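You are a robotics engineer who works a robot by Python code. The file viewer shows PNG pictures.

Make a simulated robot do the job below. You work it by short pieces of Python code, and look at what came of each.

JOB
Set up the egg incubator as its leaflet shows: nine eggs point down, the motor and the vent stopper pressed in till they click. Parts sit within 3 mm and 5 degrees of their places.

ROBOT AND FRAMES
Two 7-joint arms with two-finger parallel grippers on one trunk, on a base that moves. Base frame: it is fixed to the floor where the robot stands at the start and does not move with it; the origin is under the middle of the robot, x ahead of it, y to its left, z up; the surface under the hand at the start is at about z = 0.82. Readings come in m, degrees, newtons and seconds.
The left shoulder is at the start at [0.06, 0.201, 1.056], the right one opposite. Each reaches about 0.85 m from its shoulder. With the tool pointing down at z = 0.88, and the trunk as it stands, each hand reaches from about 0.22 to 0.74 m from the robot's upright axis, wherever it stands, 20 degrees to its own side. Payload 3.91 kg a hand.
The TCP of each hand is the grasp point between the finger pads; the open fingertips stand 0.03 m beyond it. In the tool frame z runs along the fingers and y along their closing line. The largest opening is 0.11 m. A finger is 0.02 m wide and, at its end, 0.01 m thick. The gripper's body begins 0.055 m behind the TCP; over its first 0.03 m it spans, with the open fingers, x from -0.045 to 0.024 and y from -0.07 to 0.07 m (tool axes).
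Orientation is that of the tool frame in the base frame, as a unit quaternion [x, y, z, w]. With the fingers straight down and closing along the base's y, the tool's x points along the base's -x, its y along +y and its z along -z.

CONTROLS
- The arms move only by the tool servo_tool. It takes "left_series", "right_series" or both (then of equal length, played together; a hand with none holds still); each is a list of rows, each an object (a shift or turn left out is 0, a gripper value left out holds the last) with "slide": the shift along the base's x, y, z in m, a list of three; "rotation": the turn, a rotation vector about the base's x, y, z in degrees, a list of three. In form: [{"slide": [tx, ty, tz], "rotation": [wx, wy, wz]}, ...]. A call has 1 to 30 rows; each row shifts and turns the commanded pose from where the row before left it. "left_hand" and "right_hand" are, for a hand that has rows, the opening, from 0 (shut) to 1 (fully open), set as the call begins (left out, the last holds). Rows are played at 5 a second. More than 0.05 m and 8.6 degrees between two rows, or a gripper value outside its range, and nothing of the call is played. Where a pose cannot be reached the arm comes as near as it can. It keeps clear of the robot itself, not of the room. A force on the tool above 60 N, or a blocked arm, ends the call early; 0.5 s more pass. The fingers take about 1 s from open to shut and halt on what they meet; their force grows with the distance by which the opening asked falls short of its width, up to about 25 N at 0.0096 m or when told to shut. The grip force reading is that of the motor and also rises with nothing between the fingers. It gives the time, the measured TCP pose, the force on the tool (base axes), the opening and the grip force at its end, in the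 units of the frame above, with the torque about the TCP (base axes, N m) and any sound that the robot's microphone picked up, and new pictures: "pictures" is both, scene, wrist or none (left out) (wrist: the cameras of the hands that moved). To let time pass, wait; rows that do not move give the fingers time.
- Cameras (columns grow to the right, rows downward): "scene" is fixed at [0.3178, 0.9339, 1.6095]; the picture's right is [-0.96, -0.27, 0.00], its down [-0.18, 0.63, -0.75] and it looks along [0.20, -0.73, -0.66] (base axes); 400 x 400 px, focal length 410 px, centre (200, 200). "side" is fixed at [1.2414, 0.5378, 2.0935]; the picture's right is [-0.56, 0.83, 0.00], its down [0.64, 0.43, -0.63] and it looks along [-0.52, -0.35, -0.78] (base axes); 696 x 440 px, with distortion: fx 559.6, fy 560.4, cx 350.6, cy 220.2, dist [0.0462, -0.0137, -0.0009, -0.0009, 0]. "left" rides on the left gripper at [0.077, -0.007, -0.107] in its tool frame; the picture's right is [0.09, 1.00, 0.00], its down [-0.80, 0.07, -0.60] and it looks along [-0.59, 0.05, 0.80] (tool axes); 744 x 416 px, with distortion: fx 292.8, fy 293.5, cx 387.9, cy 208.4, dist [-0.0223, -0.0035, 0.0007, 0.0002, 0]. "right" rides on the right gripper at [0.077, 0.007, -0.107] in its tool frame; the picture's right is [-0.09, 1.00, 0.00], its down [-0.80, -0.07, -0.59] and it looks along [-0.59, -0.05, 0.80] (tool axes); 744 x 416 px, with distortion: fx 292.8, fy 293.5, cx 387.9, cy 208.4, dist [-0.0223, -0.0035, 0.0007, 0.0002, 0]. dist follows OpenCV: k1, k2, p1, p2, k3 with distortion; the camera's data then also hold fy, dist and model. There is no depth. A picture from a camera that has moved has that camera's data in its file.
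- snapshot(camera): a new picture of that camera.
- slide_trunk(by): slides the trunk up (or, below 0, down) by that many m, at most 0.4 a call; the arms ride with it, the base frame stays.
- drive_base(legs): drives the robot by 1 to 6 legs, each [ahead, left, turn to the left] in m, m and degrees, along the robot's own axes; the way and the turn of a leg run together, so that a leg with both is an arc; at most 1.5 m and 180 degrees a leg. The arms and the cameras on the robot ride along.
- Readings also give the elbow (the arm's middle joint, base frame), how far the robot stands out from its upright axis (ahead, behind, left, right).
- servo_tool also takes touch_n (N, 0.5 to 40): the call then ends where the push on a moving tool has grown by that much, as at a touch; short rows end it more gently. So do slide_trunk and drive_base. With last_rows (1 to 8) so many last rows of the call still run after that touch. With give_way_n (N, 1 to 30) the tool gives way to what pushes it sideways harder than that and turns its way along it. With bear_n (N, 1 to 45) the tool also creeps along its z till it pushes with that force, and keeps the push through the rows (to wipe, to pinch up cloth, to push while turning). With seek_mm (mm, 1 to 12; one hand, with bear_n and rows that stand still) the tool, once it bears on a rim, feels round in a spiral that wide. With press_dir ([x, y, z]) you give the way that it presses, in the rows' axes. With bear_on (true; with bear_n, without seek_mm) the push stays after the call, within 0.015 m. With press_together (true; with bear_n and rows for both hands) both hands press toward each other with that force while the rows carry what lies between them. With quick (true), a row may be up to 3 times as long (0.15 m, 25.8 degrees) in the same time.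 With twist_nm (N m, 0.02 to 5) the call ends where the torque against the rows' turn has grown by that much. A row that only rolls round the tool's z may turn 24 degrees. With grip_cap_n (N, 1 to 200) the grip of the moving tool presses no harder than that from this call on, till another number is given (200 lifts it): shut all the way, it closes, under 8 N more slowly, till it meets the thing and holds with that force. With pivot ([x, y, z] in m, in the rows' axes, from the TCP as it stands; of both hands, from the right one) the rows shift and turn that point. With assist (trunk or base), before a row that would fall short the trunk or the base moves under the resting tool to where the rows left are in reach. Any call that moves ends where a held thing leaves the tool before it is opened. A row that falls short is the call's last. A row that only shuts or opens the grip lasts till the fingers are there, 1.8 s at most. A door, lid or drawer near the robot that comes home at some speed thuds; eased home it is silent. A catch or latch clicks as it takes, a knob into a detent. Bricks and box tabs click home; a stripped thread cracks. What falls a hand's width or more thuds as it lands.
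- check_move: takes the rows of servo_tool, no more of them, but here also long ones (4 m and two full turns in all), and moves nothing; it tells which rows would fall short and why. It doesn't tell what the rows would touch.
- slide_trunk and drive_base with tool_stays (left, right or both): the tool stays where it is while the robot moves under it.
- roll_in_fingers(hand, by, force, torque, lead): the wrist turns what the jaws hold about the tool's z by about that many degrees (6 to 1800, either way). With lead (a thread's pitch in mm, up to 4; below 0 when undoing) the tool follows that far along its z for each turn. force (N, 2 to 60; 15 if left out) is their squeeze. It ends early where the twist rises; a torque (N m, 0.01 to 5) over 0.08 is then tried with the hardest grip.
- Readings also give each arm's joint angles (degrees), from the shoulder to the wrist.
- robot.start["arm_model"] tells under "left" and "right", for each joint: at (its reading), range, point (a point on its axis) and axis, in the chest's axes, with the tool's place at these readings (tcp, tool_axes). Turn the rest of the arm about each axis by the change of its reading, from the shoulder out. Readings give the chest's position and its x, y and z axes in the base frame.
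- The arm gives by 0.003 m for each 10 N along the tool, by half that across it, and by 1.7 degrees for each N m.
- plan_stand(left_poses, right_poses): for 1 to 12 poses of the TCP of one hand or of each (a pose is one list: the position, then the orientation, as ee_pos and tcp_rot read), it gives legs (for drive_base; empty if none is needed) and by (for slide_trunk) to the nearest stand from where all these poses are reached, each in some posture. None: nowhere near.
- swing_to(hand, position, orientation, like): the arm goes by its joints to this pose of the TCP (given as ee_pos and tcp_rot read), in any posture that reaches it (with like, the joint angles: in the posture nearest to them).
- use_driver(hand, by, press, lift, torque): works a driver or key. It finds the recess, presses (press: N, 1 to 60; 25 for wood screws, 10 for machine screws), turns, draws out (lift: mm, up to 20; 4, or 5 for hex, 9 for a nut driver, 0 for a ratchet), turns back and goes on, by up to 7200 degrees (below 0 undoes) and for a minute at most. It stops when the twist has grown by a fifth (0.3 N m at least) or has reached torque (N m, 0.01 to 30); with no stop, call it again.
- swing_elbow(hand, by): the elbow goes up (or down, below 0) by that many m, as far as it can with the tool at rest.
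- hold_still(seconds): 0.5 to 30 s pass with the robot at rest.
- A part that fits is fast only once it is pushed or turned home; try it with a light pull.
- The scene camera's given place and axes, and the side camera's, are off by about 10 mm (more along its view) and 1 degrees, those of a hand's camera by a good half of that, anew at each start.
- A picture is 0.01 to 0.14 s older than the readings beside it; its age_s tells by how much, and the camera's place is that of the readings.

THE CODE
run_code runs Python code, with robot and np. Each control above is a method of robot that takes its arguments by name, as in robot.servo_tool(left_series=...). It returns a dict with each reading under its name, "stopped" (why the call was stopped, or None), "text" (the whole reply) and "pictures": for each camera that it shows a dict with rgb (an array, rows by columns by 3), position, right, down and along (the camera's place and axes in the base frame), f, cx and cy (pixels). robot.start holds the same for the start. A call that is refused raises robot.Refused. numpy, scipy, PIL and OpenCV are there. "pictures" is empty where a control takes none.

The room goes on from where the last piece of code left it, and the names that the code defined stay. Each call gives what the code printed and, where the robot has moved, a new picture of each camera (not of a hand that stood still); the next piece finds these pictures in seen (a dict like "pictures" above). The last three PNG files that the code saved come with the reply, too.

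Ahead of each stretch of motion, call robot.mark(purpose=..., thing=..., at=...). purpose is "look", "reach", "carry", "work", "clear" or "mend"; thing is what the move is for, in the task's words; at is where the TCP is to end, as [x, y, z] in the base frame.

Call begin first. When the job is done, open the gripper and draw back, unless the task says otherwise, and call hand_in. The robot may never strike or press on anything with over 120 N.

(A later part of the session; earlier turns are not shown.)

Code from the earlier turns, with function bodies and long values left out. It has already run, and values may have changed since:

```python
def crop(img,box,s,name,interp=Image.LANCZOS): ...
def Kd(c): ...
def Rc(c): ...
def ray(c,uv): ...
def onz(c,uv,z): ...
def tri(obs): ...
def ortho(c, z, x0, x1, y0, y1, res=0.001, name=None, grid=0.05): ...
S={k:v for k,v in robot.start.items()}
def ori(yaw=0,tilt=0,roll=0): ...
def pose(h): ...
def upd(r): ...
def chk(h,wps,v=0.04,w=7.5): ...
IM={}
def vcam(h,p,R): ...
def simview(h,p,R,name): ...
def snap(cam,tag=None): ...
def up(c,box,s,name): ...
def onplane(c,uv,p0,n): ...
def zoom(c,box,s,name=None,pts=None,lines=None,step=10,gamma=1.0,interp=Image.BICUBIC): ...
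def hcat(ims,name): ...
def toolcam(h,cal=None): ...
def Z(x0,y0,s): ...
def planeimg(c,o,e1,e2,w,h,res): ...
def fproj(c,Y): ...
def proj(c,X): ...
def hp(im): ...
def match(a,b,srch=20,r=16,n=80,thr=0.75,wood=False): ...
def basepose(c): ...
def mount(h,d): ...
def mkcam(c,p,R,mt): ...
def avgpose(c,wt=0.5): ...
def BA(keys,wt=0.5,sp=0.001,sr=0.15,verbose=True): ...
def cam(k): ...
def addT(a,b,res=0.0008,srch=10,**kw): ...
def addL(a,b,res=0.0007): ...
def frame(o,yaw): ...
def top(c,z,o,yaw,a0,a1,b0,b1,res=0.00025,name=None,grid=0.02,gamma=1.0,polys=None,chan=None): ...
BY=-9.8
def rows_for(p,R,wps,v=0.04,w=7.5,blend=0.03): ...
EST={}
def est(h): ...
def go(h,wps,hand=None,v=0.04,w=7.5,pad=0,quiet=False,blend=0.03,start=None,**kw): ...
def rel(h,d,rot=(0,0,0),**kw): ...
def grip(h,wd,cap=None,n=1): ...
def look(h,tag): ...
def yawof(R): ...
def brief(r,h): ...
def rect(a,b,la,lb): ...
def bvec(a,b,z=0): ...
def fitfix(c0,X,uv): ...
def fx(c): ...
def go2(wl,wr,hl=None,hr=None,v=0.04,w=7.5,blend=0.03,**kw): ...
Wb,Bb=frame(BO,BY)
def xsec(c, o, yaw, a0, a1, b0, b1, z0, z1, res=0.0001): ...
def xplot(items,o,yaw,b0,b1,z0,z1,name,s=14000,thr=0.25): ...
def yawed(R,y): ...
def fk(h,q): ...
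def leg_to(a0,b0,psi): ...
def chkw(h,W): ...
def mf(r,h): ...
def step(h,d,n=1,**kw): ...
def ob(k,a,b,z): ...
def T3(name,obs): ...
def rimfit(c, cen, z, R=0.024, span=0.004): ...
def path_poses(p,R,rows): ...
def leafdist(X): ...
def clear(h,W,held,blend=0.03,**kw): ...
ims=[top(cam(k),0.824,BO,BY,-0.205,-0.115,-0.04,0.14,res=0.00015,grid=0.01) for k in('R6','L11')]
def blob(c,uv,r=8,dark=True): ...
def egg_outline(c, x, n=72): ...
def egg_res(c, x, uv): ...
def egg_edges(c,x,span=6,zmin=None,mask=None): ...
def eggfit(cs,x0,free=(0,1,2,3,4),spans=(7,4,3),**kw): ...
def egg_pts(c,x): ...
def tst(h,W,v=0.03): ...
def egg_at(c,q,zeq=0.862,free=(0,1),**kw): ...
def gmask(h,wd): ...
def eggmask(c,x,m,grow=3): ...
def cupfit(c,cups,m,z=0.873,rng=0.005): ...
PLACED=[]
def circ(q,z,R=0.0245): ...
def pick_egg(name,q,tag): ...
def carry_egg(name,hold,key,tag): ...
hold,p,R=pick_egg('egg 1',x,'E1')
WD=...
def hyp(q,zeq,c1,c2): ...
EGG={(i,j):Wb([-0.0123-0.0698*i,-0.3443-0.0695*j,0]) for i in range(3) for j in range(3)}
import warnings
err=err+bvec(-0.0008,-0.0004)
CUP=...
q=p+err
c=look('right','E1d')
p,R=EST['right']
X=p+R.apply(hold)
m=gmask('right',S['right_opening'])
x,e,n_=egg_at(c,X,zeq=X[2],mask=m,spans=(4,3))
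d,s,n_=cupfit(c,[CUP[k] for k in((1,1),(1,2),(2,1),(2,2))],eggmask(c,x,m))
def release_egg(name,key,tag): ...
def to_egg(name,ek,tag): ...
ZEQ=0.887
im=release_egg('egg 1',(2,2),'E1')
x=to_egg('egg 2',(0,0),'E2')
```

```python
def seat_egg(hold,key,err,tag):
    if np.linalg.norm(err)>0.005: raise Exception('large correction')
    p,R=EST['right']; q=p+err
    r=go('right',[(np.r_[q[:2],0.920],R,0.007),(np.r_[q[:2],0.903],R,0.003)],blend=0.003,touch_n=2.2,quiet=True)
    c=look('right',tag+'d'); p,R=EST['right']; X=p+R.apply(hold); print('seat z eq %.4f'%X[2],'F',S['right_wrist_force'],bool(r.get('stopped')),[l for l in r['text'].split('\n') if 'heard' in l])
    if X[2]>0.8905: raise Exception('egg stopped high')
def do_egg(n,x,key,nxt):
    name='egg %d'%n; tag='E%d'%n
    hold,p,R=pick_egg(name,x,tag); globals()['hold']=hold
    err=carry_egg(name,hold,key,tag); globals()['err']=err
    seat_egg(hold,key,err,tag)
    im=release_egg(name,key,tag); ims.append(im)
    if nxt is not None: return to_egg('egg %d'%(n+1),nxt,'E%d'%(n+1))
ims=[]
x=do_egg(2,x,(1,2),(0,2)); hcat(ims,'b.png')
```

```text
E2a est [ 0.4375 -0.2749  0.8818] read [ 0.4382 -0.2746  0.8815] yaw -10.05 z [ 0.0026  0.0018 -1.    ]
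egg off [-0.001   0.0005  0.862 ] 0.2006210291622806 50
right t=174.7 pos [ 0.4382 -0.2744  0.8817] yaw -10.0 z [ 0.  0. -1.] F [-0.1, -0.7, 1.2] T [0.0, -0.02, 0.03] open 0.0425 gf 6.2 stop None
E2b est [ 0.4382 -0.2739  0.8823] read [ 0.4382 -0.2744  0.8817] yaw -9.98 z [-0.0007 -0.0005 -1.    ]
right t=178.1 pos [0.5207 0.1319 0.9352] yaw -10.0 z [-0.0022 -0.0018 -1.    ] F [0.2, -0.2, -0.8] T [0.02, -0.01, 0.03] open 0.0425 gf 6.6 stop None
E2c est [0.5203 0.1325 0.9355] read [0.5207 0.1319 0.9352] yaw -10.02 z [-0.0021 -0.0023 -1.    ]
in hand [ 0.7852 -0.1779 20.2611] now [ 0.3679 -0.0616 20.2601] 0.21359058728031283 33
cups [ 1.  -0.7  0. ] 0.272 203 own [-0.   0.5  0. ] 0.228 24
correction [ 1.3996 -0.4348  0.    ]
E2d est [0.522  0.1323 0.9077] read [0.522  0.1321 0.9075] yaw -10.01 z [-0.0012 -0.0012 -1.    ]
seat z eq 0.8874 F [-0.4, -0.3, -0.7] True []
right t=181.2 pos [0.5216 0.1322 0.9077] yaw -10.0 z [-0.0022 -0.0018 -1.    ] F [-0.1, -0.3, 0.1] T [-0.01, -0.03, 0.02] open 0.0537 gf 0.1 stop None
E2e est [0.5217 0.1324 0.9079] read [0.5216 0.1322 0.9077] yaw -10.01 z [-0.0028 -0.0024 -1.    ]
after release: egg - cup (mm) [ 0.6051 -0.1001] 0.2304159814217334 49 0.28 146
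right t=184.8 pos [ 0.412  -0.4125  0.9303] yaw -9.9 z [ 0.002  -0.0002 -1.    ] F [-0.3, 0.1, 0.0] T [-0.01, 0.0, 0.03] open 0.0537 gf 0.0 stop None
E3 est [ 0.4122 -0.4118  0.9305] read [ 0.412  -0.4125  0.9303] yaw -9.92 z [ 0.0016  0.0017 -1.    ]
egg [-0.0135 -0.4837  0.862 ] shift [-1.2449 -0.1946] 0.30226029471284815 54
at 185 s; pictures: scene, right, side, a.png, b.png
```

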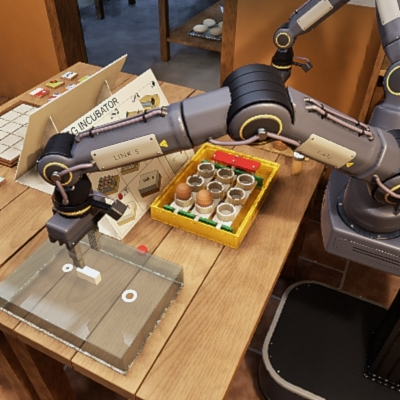

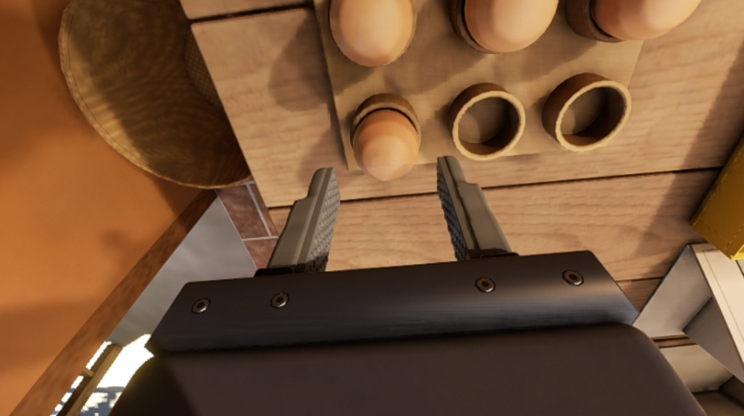

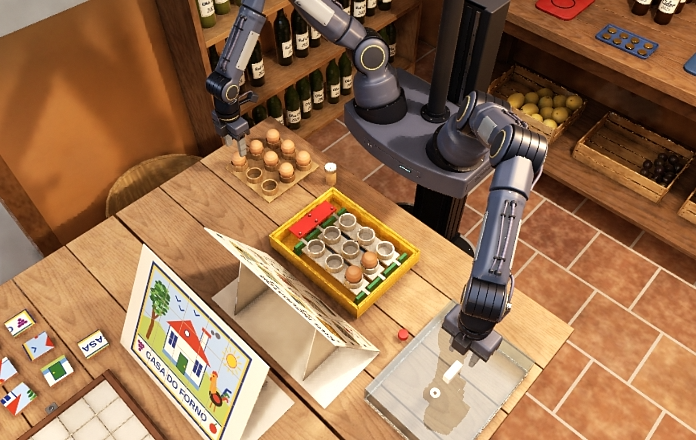

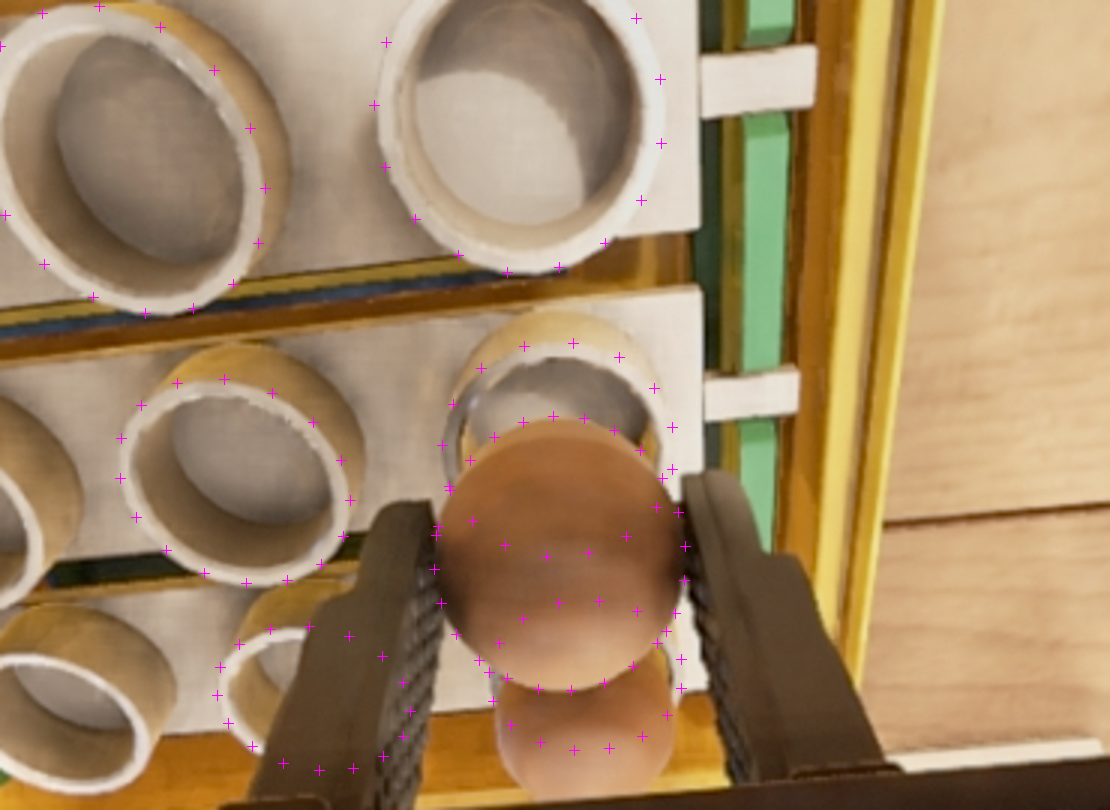

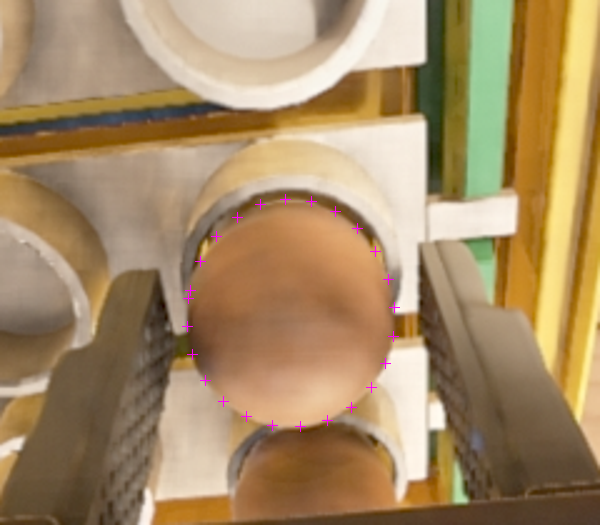

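```python
import io,contextlib
def quietly(f,*a):
    b=io.StringIO()
    try:
        with contextlib.redirect_stdout(b): return f(*a)
    finally:
        print('\n'.join(l for l in b.getvalue().split('\n') if not(' est [' in l) and not(l.startswith('right t=') and l.endswith('stop None'))))
ims=[]
x=quietly(do_egg,3,x,(0,2),(1,0))
x=quietly(do_egg,4,x,(2,1),(1,1))
hcat(ims,'a.png')
```

```text
egg off [-0.001   0.0003  0.862 ] 0.23758140763713 50
in hand [ 0.607  -0.1159 19.4898] now [ 0.4849 -0.1986 19.4901] 0.23972866862245404 33
cups [ 0.7 -0.2  0. ] 0.288 103 own [-0.   -0.15  0.  ] 0.267 26
correction [ 1.0697 -0.7533  0.    ]
seat z eq 0.8879 F [0.3, -0.6, -0.5] True []
after release: egg - cup (mm) [0.8746 0.3009] 0.21205759825660228 50 0.3 58
egg [-0.0823 -0.343   0.862 ] shift [-0.0193  1.3345] 0.012612984257257919 52

egg off [-0.0006 -0.0001  0.862 ] 0.009242010300468673 53
in hand [ 0.2772 -0.2036 20.1639] now [ 0.0327 -0.1836 20.1627] 0.21505443448609676 33
cups [ 0.3  -1.15  0.  ] 0.297 192 own [-0. -0.  0.] 0.287 26
correction [ 0.7221 -0.9412  0.    ]
seat z eq 0.8874 F [-0.3, -0.9, 0.3] True []
after release: egg - cup (mm) [ 0.6956 -1.1702] 0.1950398476056999 54 0.3 149
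egg [-0.0822 -0.4139  0.862 ] shift [-0.0967 -0.0667] 0.03567222094743133 52
at 210 s; pictures: scene, right, side, a.png
```

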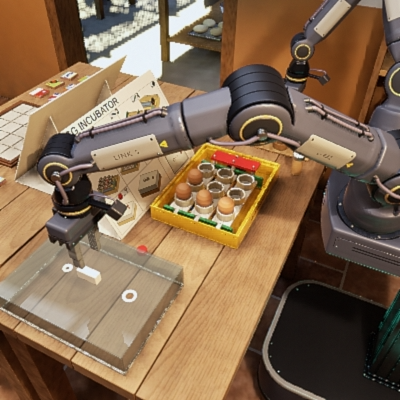

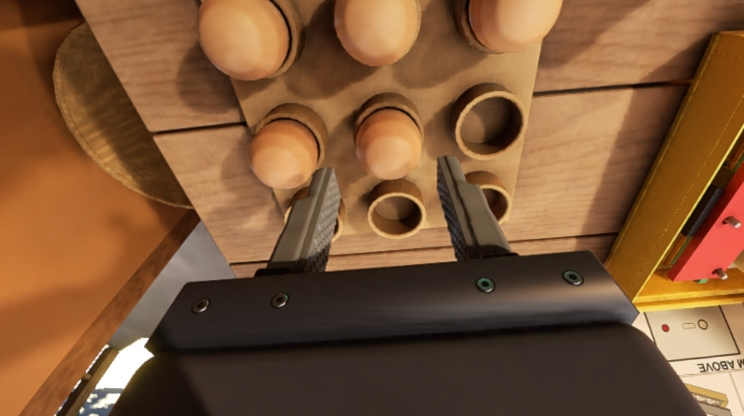

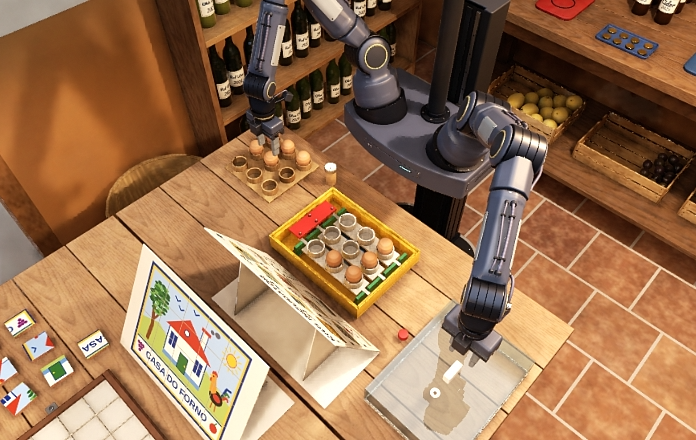

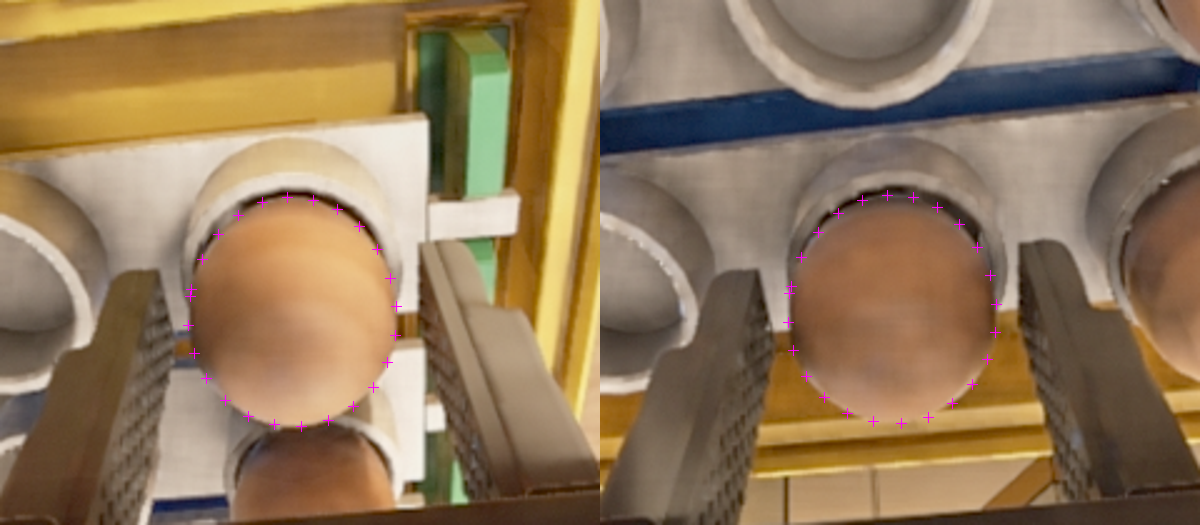

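```python
ims=[]; ZEQ=0.8875
x=quietly(do_egg,5,x,(1,1),(1,2))
x=quietly(do_egg,6,x,(0,1),(2,2))
hcat(ims,'a.png')
```

```text
egg off [ 0.0004 -0.001   0.862 ] 0.20929049501696184 51
in hand [-1.0253 -0.1589 18.9564] now [-1.2073 -0.0107 18.956 ] 0.1972346792727186 33
cups [ 1.5  -0.65  0.  ] 0.287 204 own [-0.05 -0.2   0.  ] 0.228 28
correction [-0.5882 -1.8933  0.    ]
seat z eq 0.8876 F [-0.3, -0.9, -0.7] True []
after release: egg - cup (mm) [-1.4984 -0.1228] 0.2120447403085783 50 0.3 149
egg [-0.0825 -0.484   0.862 ] shift [-0.4846 -0.5823] 0.29383230278462513 53

egg off [-0.0017 -0.0003  0.862 ] 0.191640553521636 55

Traceback (most recent call last):
  File "code82", line 4, in <module>
    x=quietly(do_egg,6,x,(0,1),(2,2))
  File "code81", line 6, in quietly
    with contextlib.redirect_stdout(b): return f(*a)
                                               ~^^^^
  File "code80", line 10, in do_egg
    hold,p,R=pick_egg(name,x,tag); globals()['hold']=hold
             ~~~~~~~~^^^^^^^^^^^^
  File "code76", line 32, in pick_egg
    if not 0.037<S['right_opening']<0.046: raise Exception('grip')
                                           ^^^^^^^^^^^^^^^^^^^^^^^
Exception: grip
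at 224 s; pictures: scene, right, side, a.png
```

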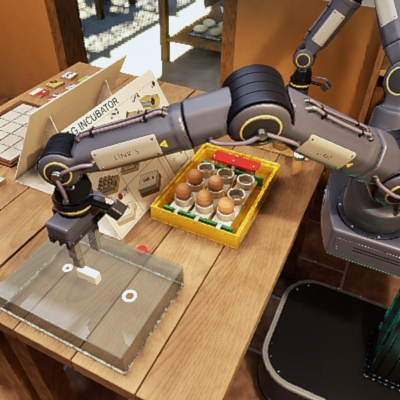

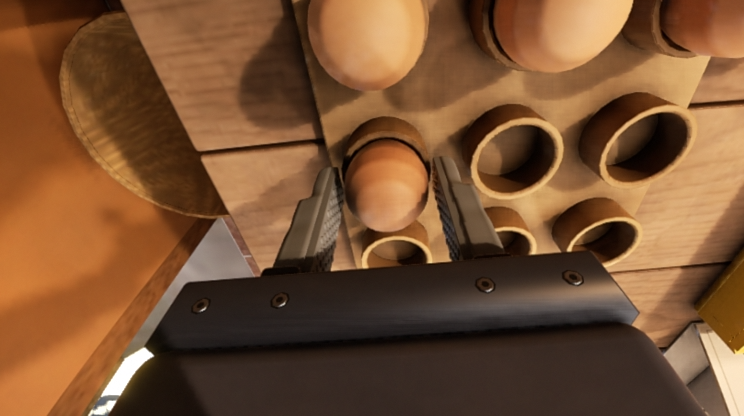

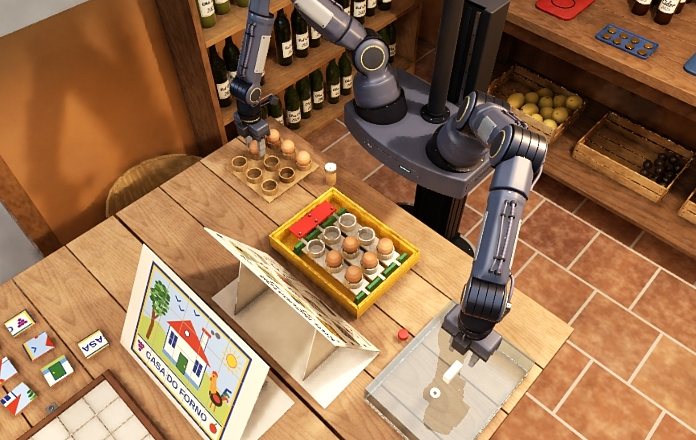

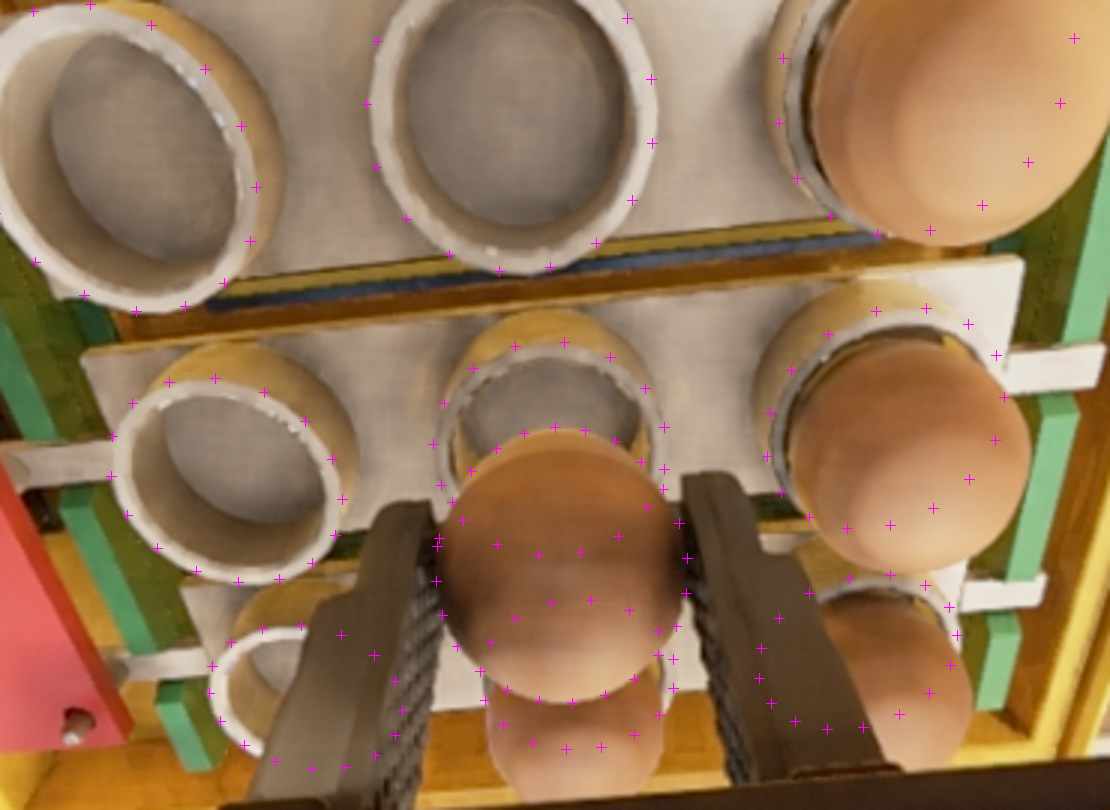

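```python
print(S['right_opening'],S['right_grip_force'],S['time_s'])
r=upd(robot.hold_still(seconds=0.5)); brief(r,'right')
hcat(ims,'a.png')
```

```text
0.049 7.4 224.0
right t=224.5 pos [ 0.3444 -0.3993  0.8795] yaw -10.0 z [ 0.0062  0.0015 -1.    ] F [1.2, -2.0, 1.6] T [-0.01, -0.05, 0.06] open 0.049 gf 7.3 stop None
at 225 s; pictures: scene, side, a.png
```

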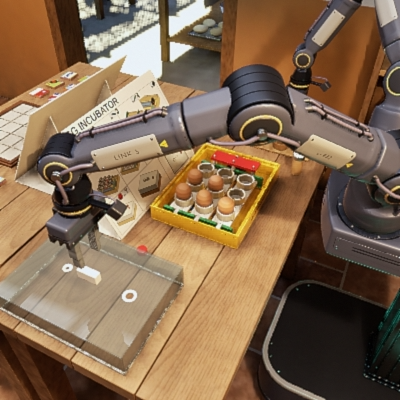

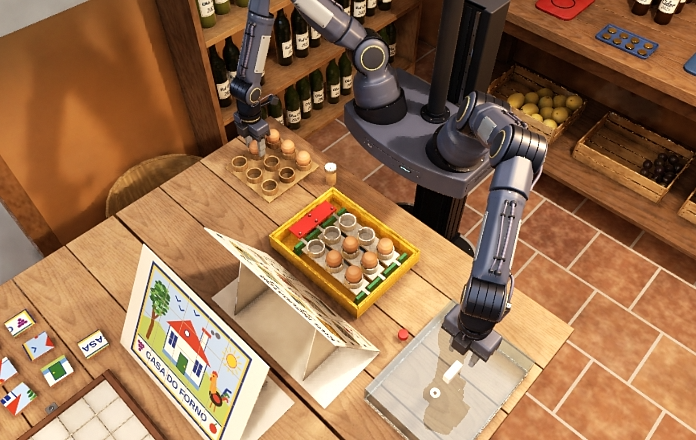

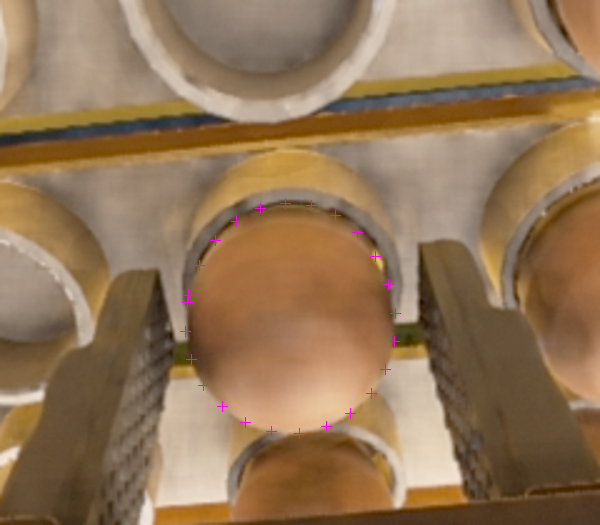

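```python
print(pose('right'),pose('left'))
print(EGG)
c=snap('right','Rtmp')
from PIL import Image
Image.fromarray(IM['Rtmp']['rgb'] if isinstance(IM['Rtmp'],dict) else IM['Rtmp']).save('r.png')
```

```text
(array([ 0.3444, -0.3993,  0.8795]), Rotation.from_matrix(array([[-0.9848,  0.1734,  0.0062],
                            [ 0.1734,  0.9849,  0.0015],
                            [-0.0058,  0.0025, -1.    ]]))) (array([0.6688, 0.4604, 1.    ]), Rotation.from_matrix(array([[-0.9852,  0.1714,  0.004 ],
                            [ 0.1714,  0.9852, -0.0003],
                            [-0.004 ,  0.0003, -1.    ]])))
{(0, 0): array([ 0.4367, -0.2746,  0.    ]), (0, 1): array([ 0.4248, -0.343 ,  0.    ]), (0, 2): array([ 0.413 , -0.4115,  0.    ]), (1, 0): array([ 0.3679, -0.2627,  0.    ]), (1, 1): array([ 0.3561, -0.3312,  0.    ]), (1, 2): array([ 0.3442, -0.3996,  0.    ]), (2, 0): array([ 0.2991, -0.2508,  0.    ]), (2, 1): array([ 0.2873, -0.3193,  0.    ]), (2, 2): array([ 0.2755, -0.3878,  0.    ])}
at 225 s; pictures: r.png
```

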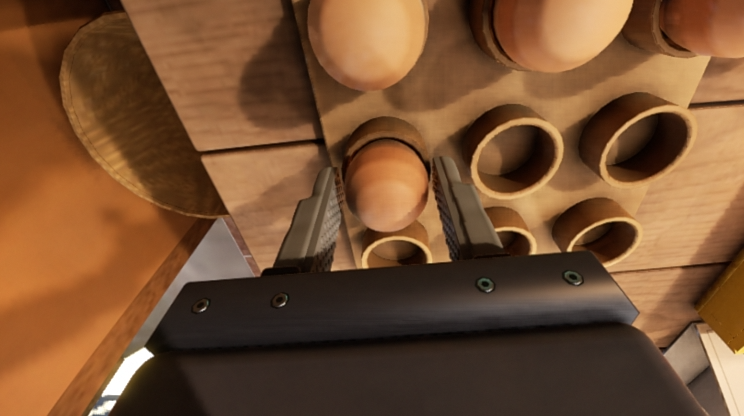

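```python
def pick_egg(name,q,tag):
    g=np.r_[q[:2],0.883]
    r=go('right',[(g+[0,0,0.03],ori(BY)),(g,ori(BY),0.015)],v=0.02,blend=0.01,quiet=True)
    c=look('right',tag+'a'); x,e,n_=egg_at(c,g,mask=gmask('right',S['right_opening'])); off=frame(EST['right'][0],BY)[1](x[:3]); print('egg off',off,e,n_)
    if r.get('stopped') or np.abs(off[:2]).max()>0.004: raise Exception('egg not between the fingers')
    return grip_egg(tag)
def grip_egg(tag):
    r=grip('right',0,cap=8)
    if not 0.037<S['right_opening']<0.046: raise Exception('grip')
    c=look('right',tag+'b'); p,R=EST['right']; x,e,n_=egg_at(c,p,mask=gmask('right',S['right_opening']))
    return R.inv().apply(x[:3]-p),p,R
def carry_egg(name,hold,key,tag):
    p,R=EST['right']; t=CUP[key]-R.apply(hold); t[2]=0.937+(hold[2]-0.0195); ta=Bb(t)
    robot.mark(purpose='carry',thing=name,at=[t[0],t[1],0.909])
    r=go('right',[(p+[0,0,0.085],R,0.025),(Wb([ta[0],min(ta[1]-0.08,-0.15),0.970]),R,0.045),(t+[0,0,0.026],R,0.04),(t,R,0.015)],blend=0.025)
    c=look('right',tag+'c'); p,R2=EST['right']; m=gmask('right',S['right_opening']); X=p+R2.apply(hold)
    x,e,n_=egg_at(c,X,zeq=X[2],mask=m,spans=(4,3)); print('in hand',hold*1e3,'now',R2.inv().apply(x[:3]-p)*1e3,e,n_)
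    m=eggmask(c,x,m)
    for k in PLACED: m=eggmask(c,[*CUP[k][:2],ZEQ,0.0213,0.0245,0.034],m,5)
    nb=[k for k in CUP if abs(k[0]-key[0])<=1 and abs(k[1]-key[1])<=1]
    d,s,n_=cupfit(c,[CUP[k] for k in nb],m); d1,s1,n1=cupfit(c,[CUP[key]+d],m,rng=0.002)
    print('cups',d*1e3,round(s,3),n_,'own',d1*1e3,round(s1,3),n1)
    err=CUP[key]+d-x[:3]; err[2]=0; print('correction',err*1e3)
    zoom(c,(200,0,570,270),3,'a.png',pts=np.concatenate([egg_pts(c,x)]+[proj(c,circ(CUP[k]+d,0.873)) for k in nb]),step=0,gamma=0.7)
    return err
def seat_egg(hold,key,err,tag):
    if np.linalg.norm(err)>0.005: raise Exception('large correction')
    p,R=EST['right']; q=p+err; dz=hold[2]-0.0195
    r=go('right',[(np.r_[q[:2],0.920+dz],R,0.007),(np.r_[q[:2],0.903+dz],R,0.003)],blend=0.003,touch_n=2.2,quiet=True)
    c=look('right',tag+'d'); p,R=EST['right']; X=p+R.apply(hold); print('seat z eq %.4f'%X[2],'F',S['right_wrist_force'],bool(r.get('stopped')),[l for l in r['text'].split('\n') if 'heard' in l])
    if X[2]>0.8905: raise Exception('egg stopped high')
print('previous hold',hold)
p,R=est('right')
robot.mark(purpose='mend',thing='egg 6',at=[p[0],p[1],0.883])
r=upd(robot.servo_tool(right_series=[{'slide':[0,0,0]}]*3+[{'slide':[0,0,0.0018]}]*2,right_hand=0.056/0.11)); brief(r,'right'); EST.pop('right',None)
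hold,p,R=grip_egg('E6'); print(hold*1e3,p)
```

```text
previous hold [-0.001  -0.0002  0.019 ]
right t=226.4 pos [ 0.3447 -0.3994  0.883 ] yaw -10.0 z [ 0.0042  0.0016 -1.    ] F [-0.5, 0.5, -0.3] T [-0.01, 0.02, -0.01] open 0.0557 gf 0.0 stop None
right t=228.6 pos [ 0.3449 -0.3991  0.8834] yaw -10.0 z [ 0.0022  0.0018 -1.    ] F [-0.2, -0.1, 2.4] T [0.01, 0.01, 0.01] open 0.0425 gf 6.8 stop None
E6b est [ 0.3447 -0.3994  0.8836] read [ 0.3449 -0.3991  0.8834] yaw -10.05 z [ 0.002   0.0016 -1.    ]
[ 0.8146 -0.1724 21.5544] [ 0.3447 -0.3994  0.8836]
at 229 s; pictures: scene, right, side
```

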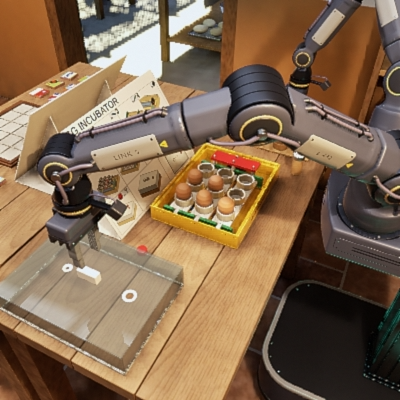

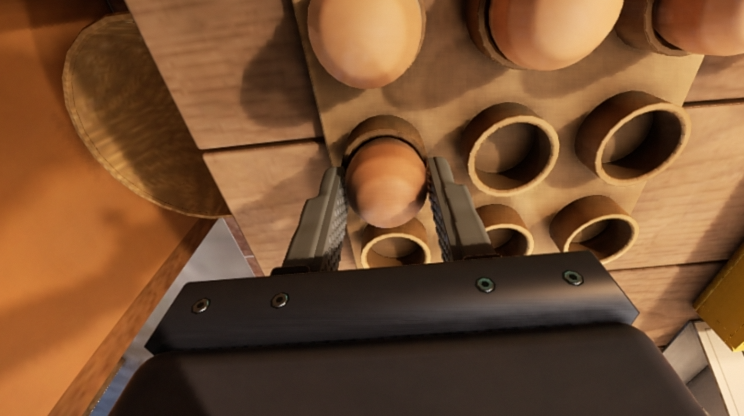

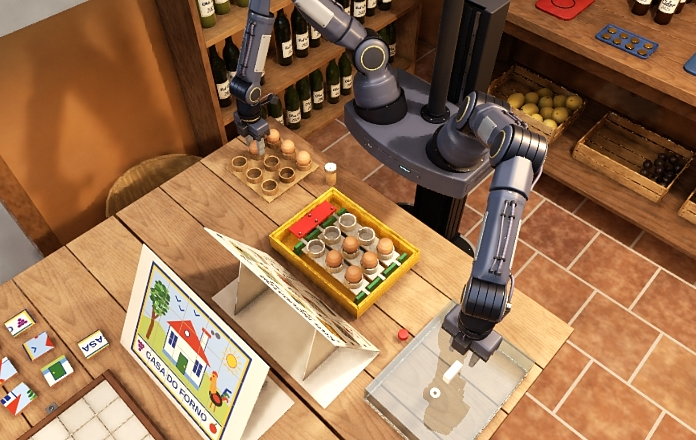

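```python
ims=[]
def fin6():
    global err
    err=carry_egg('egg 6',hold,(0,1),'E6')
    seat_egg(hold,(0,1),err,'E6')
    ims.append(release_egg('egg 6',(0,1),'E6'))
    return to_egg('egg 7',(2,2),'E7')
x=quietly(fin6)
hcat(ims,'b.png') if False else Image.fromarray(np.array(ims[-1])).save('b.png')
```

```text
in hand [ 0.8146 -0.1724 21.5544] now [ 0.7194 -0.1516 21.5543] 0.2122994107951846 34
cups [ 1.   -0.85  0.  ] 0.287 102 own [-0. -0.  0.] 0.25 25
correction [ 1.1611 -2.8294  0.    ]
seat z eq 0.8876 F [-1.0, -0.6, -1.0] True []
after release: egg - cup (mm) [ 0.0422 -0.84  ] 0.14573967503107682 53 0.3 44
egg [-0.1532 -0.483   0.862 ] shift [-1.1814  0.5533] 0.21949980108842887 54
at 239 s; pictures: scene, right, side, a.png, b.png
```

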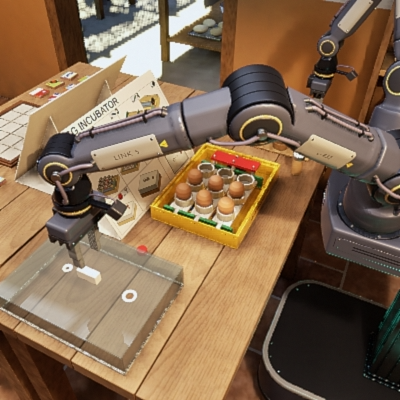

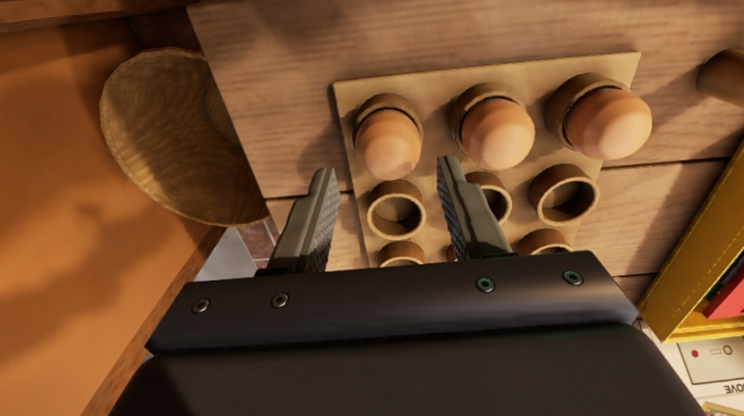

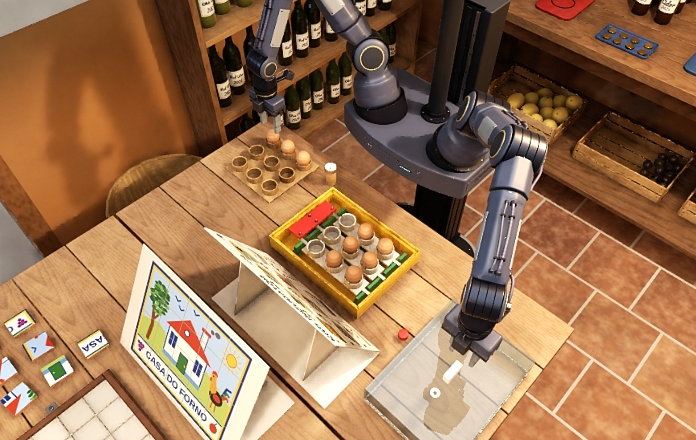

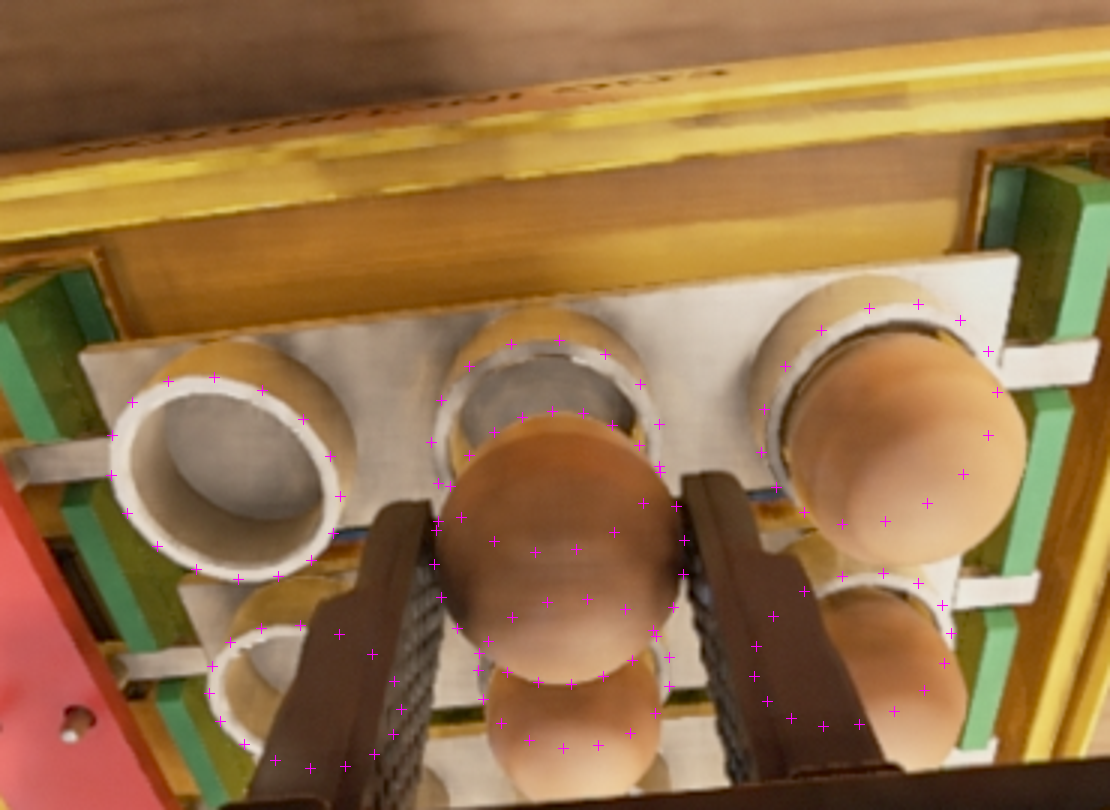

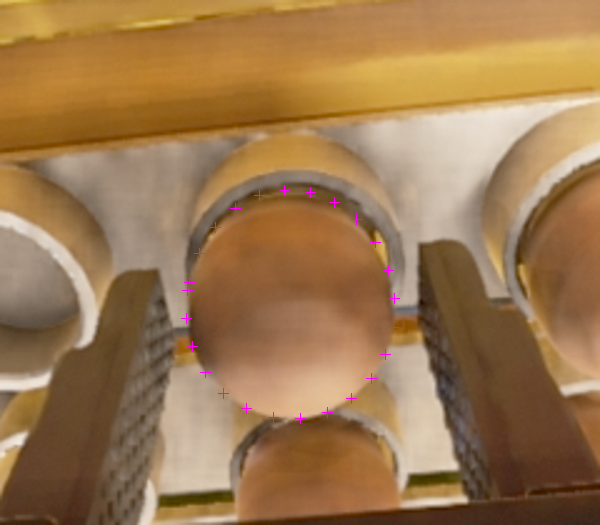

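```python
c=cam('E7'); m=gmask('right',S['right_opening'])
pts=[]
for k in [(2,2),(2,1),(2,0)]:
    xx,e,n_=egg_at(c,EGG[k],mask=m); print(k,xx,e,n_); pts.append(egg_pts(c,xx))
    x2,e2,n2=eggfit([c],[*EGG[k][:2],0.862,0.0213,0.0245,0.034],free=(0,1,4),mask=m); print('  free top',x2,e2)
zoom(c,(330,50,690,200),3.5,'a.png',pts=np.concatenate(pts),step=0,gamma=0.9)
s=snap('side','Stmp'); 
zoom(fx(s),(220,110,350,210),7,'b.png',step=0)
```

```text
(2, 2) [ 0.2743 -0.3872  0.862   0.0213  0.0245  0.034 ] 0.21949980108842887 54
  free top [ 0.2738 -0.3871  0.862   0.0213  0.0265  0.034 ] 0.2514717909217115
(2, 1) [ 0.2862 -0.3186  0.862   0.0213  0.0245  0.034 ] 0.26098813334005094 47
  free top [ 0.286  -0.3187  0.862   0.0213  0.025   0.034 ] 0.24425900357259125
(2, 0) [ 0.2983 -0.2501  0.862   0.0213  0.0245  0.034 ] 0.11530470941877025 46
  free top [ 0.2982 -0.2502  0.862   0.0213  0.0246  0.034 ] 0.01773848296694136
at 239 s; pictures: a.png, b.png
```

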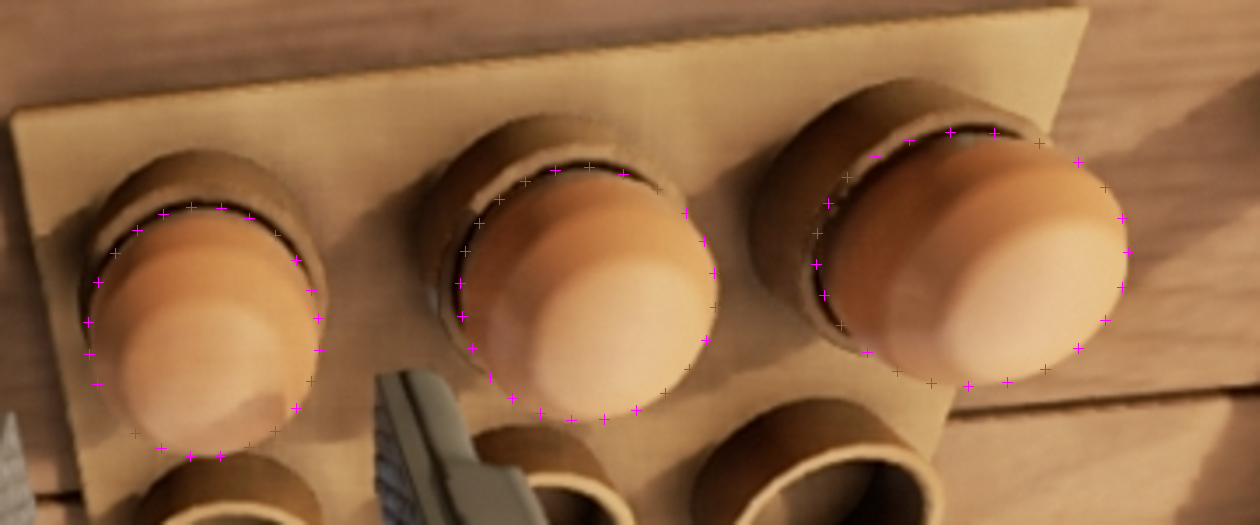

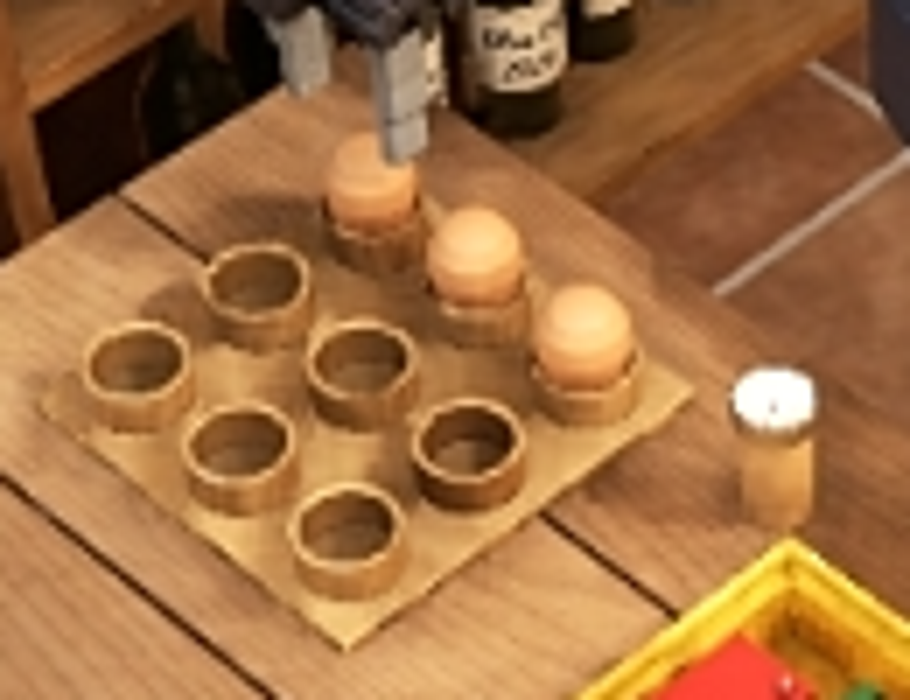

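```python
x=quietly(do_egg,7,x,(2,0),(2,1))
Image.fromarray(np.array(ims[-1])).save('b.png')
```

```text
egg off [ 0.0006 -0.0007  0.862 ] 0.12166688801818187 54
in hand [-0.0878 -0.1888 21.6666] now [-0.253  -0.3098 21.6663] 0.19551584871755273 32
cups [ 1.15 -1.3   0.  ] 0.296 72 own [-0. -0.  0.] 0.295 27
correction [-0.1625 -0.9003  0.    ]
seat z eq 0.8882 F [1.2, -0.4, 1.5] True []
after release: egg - cup (mm) [ 0.2258 -0.1749] 0.23116003462811416 53 0.3 46
egg [-0.1522 -0.4134  0.862 ] shift [-0.2256  0.4057] 0.2711379888239504 55
at 252 s; pictures: scene, right, side, a.png, b.png
```

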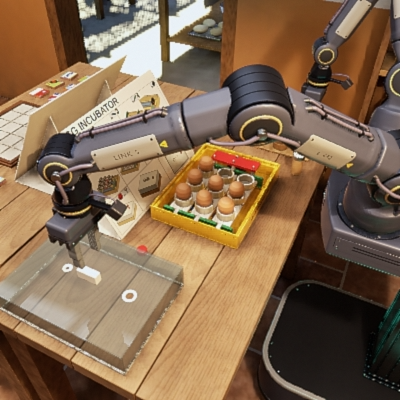

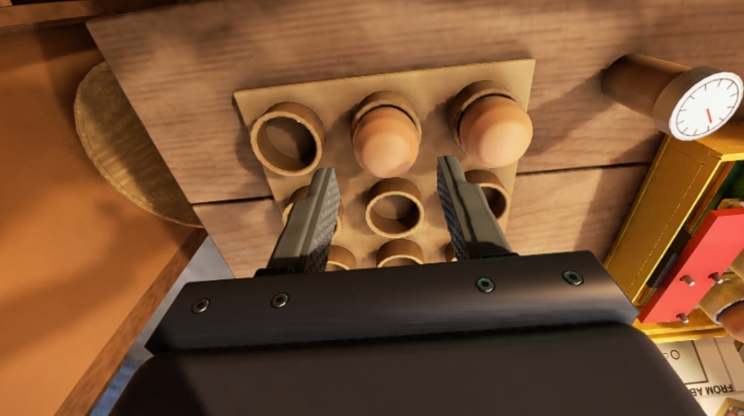

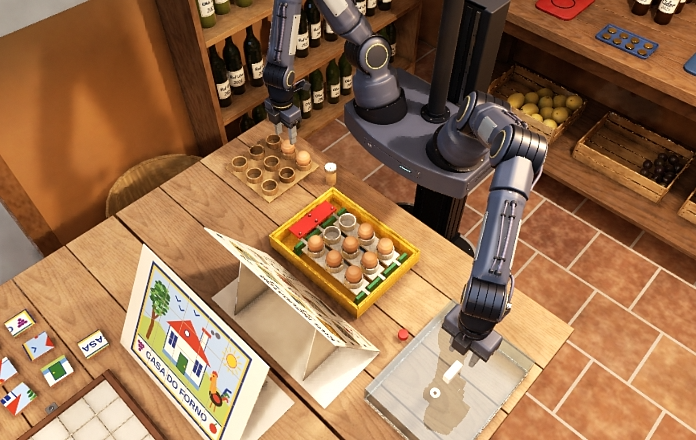

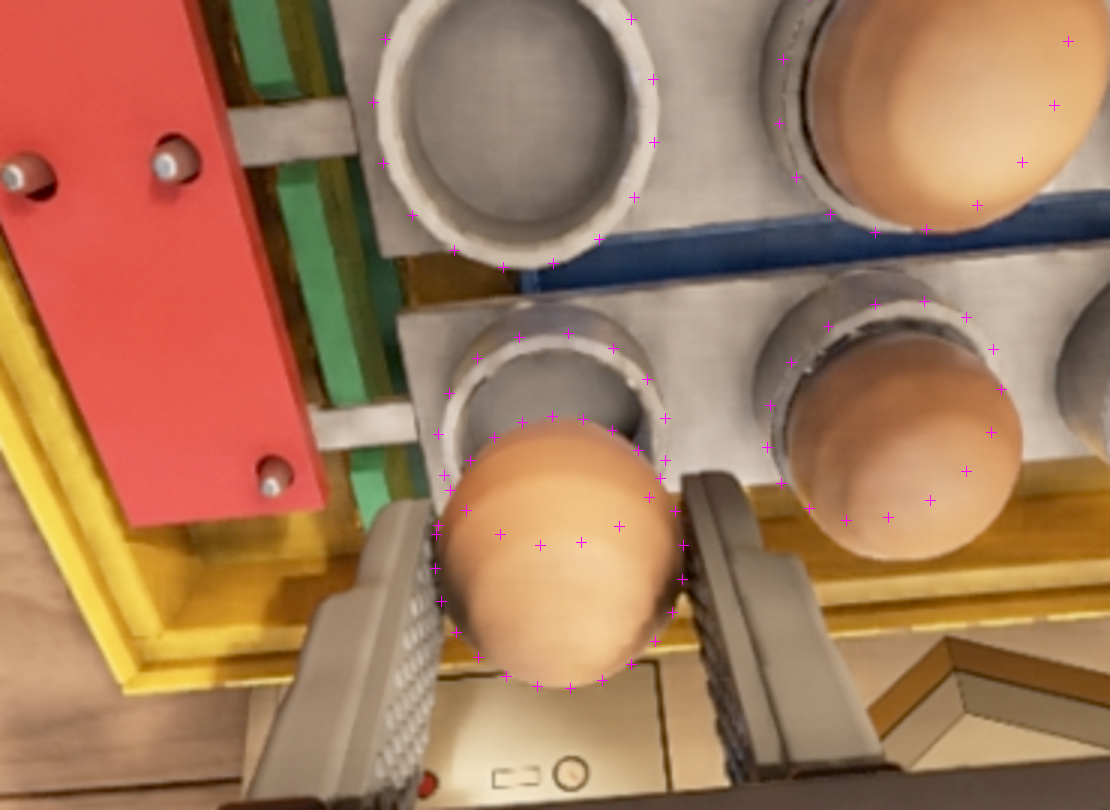

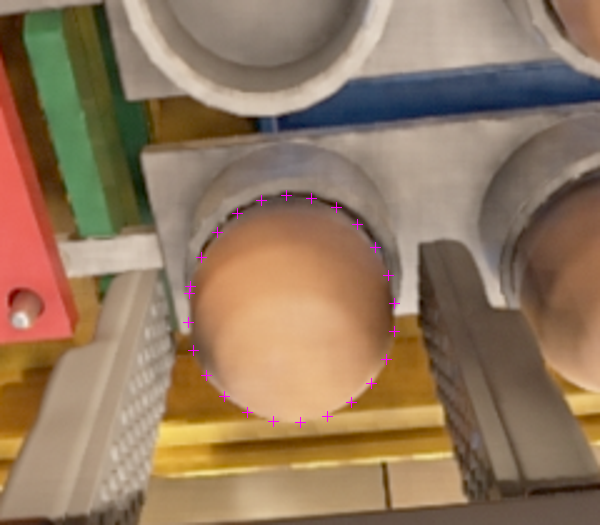

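```python
x=quietly(do_egg,8,x,(1,0),(2,0))
Image.fromarray(np.array(ims[-1])).save('b.png')
```

```text
egg off [-0.0012 -0.0007  0.862 ] 0.2633241523705181 54
in hand [ 0.3014 -0.3173 19.85  ] now [-0.0491 -0.2716 19.85  ] 0.22321828523974754 33
cups [ 1.5 -0.   0. ] 0.265 71 own [-1.65 -1.15  0.  ] 0.242 27
correction [ 0.3329 -0.5277  0.    ]
seat z eq 0.8874 F [0.0, 0.2, -0.2] True []
after release: egg - cup (mm) [-0.3892 -0.0337] 0.2062985517683922 50 0.3 43
egg [-0.1525 -0.3431  0.862 ] shift [-0.365   1.2899] 0.06178872498502348 55
at 265 s; pictures: scene, right, side, a.png, b.png
```

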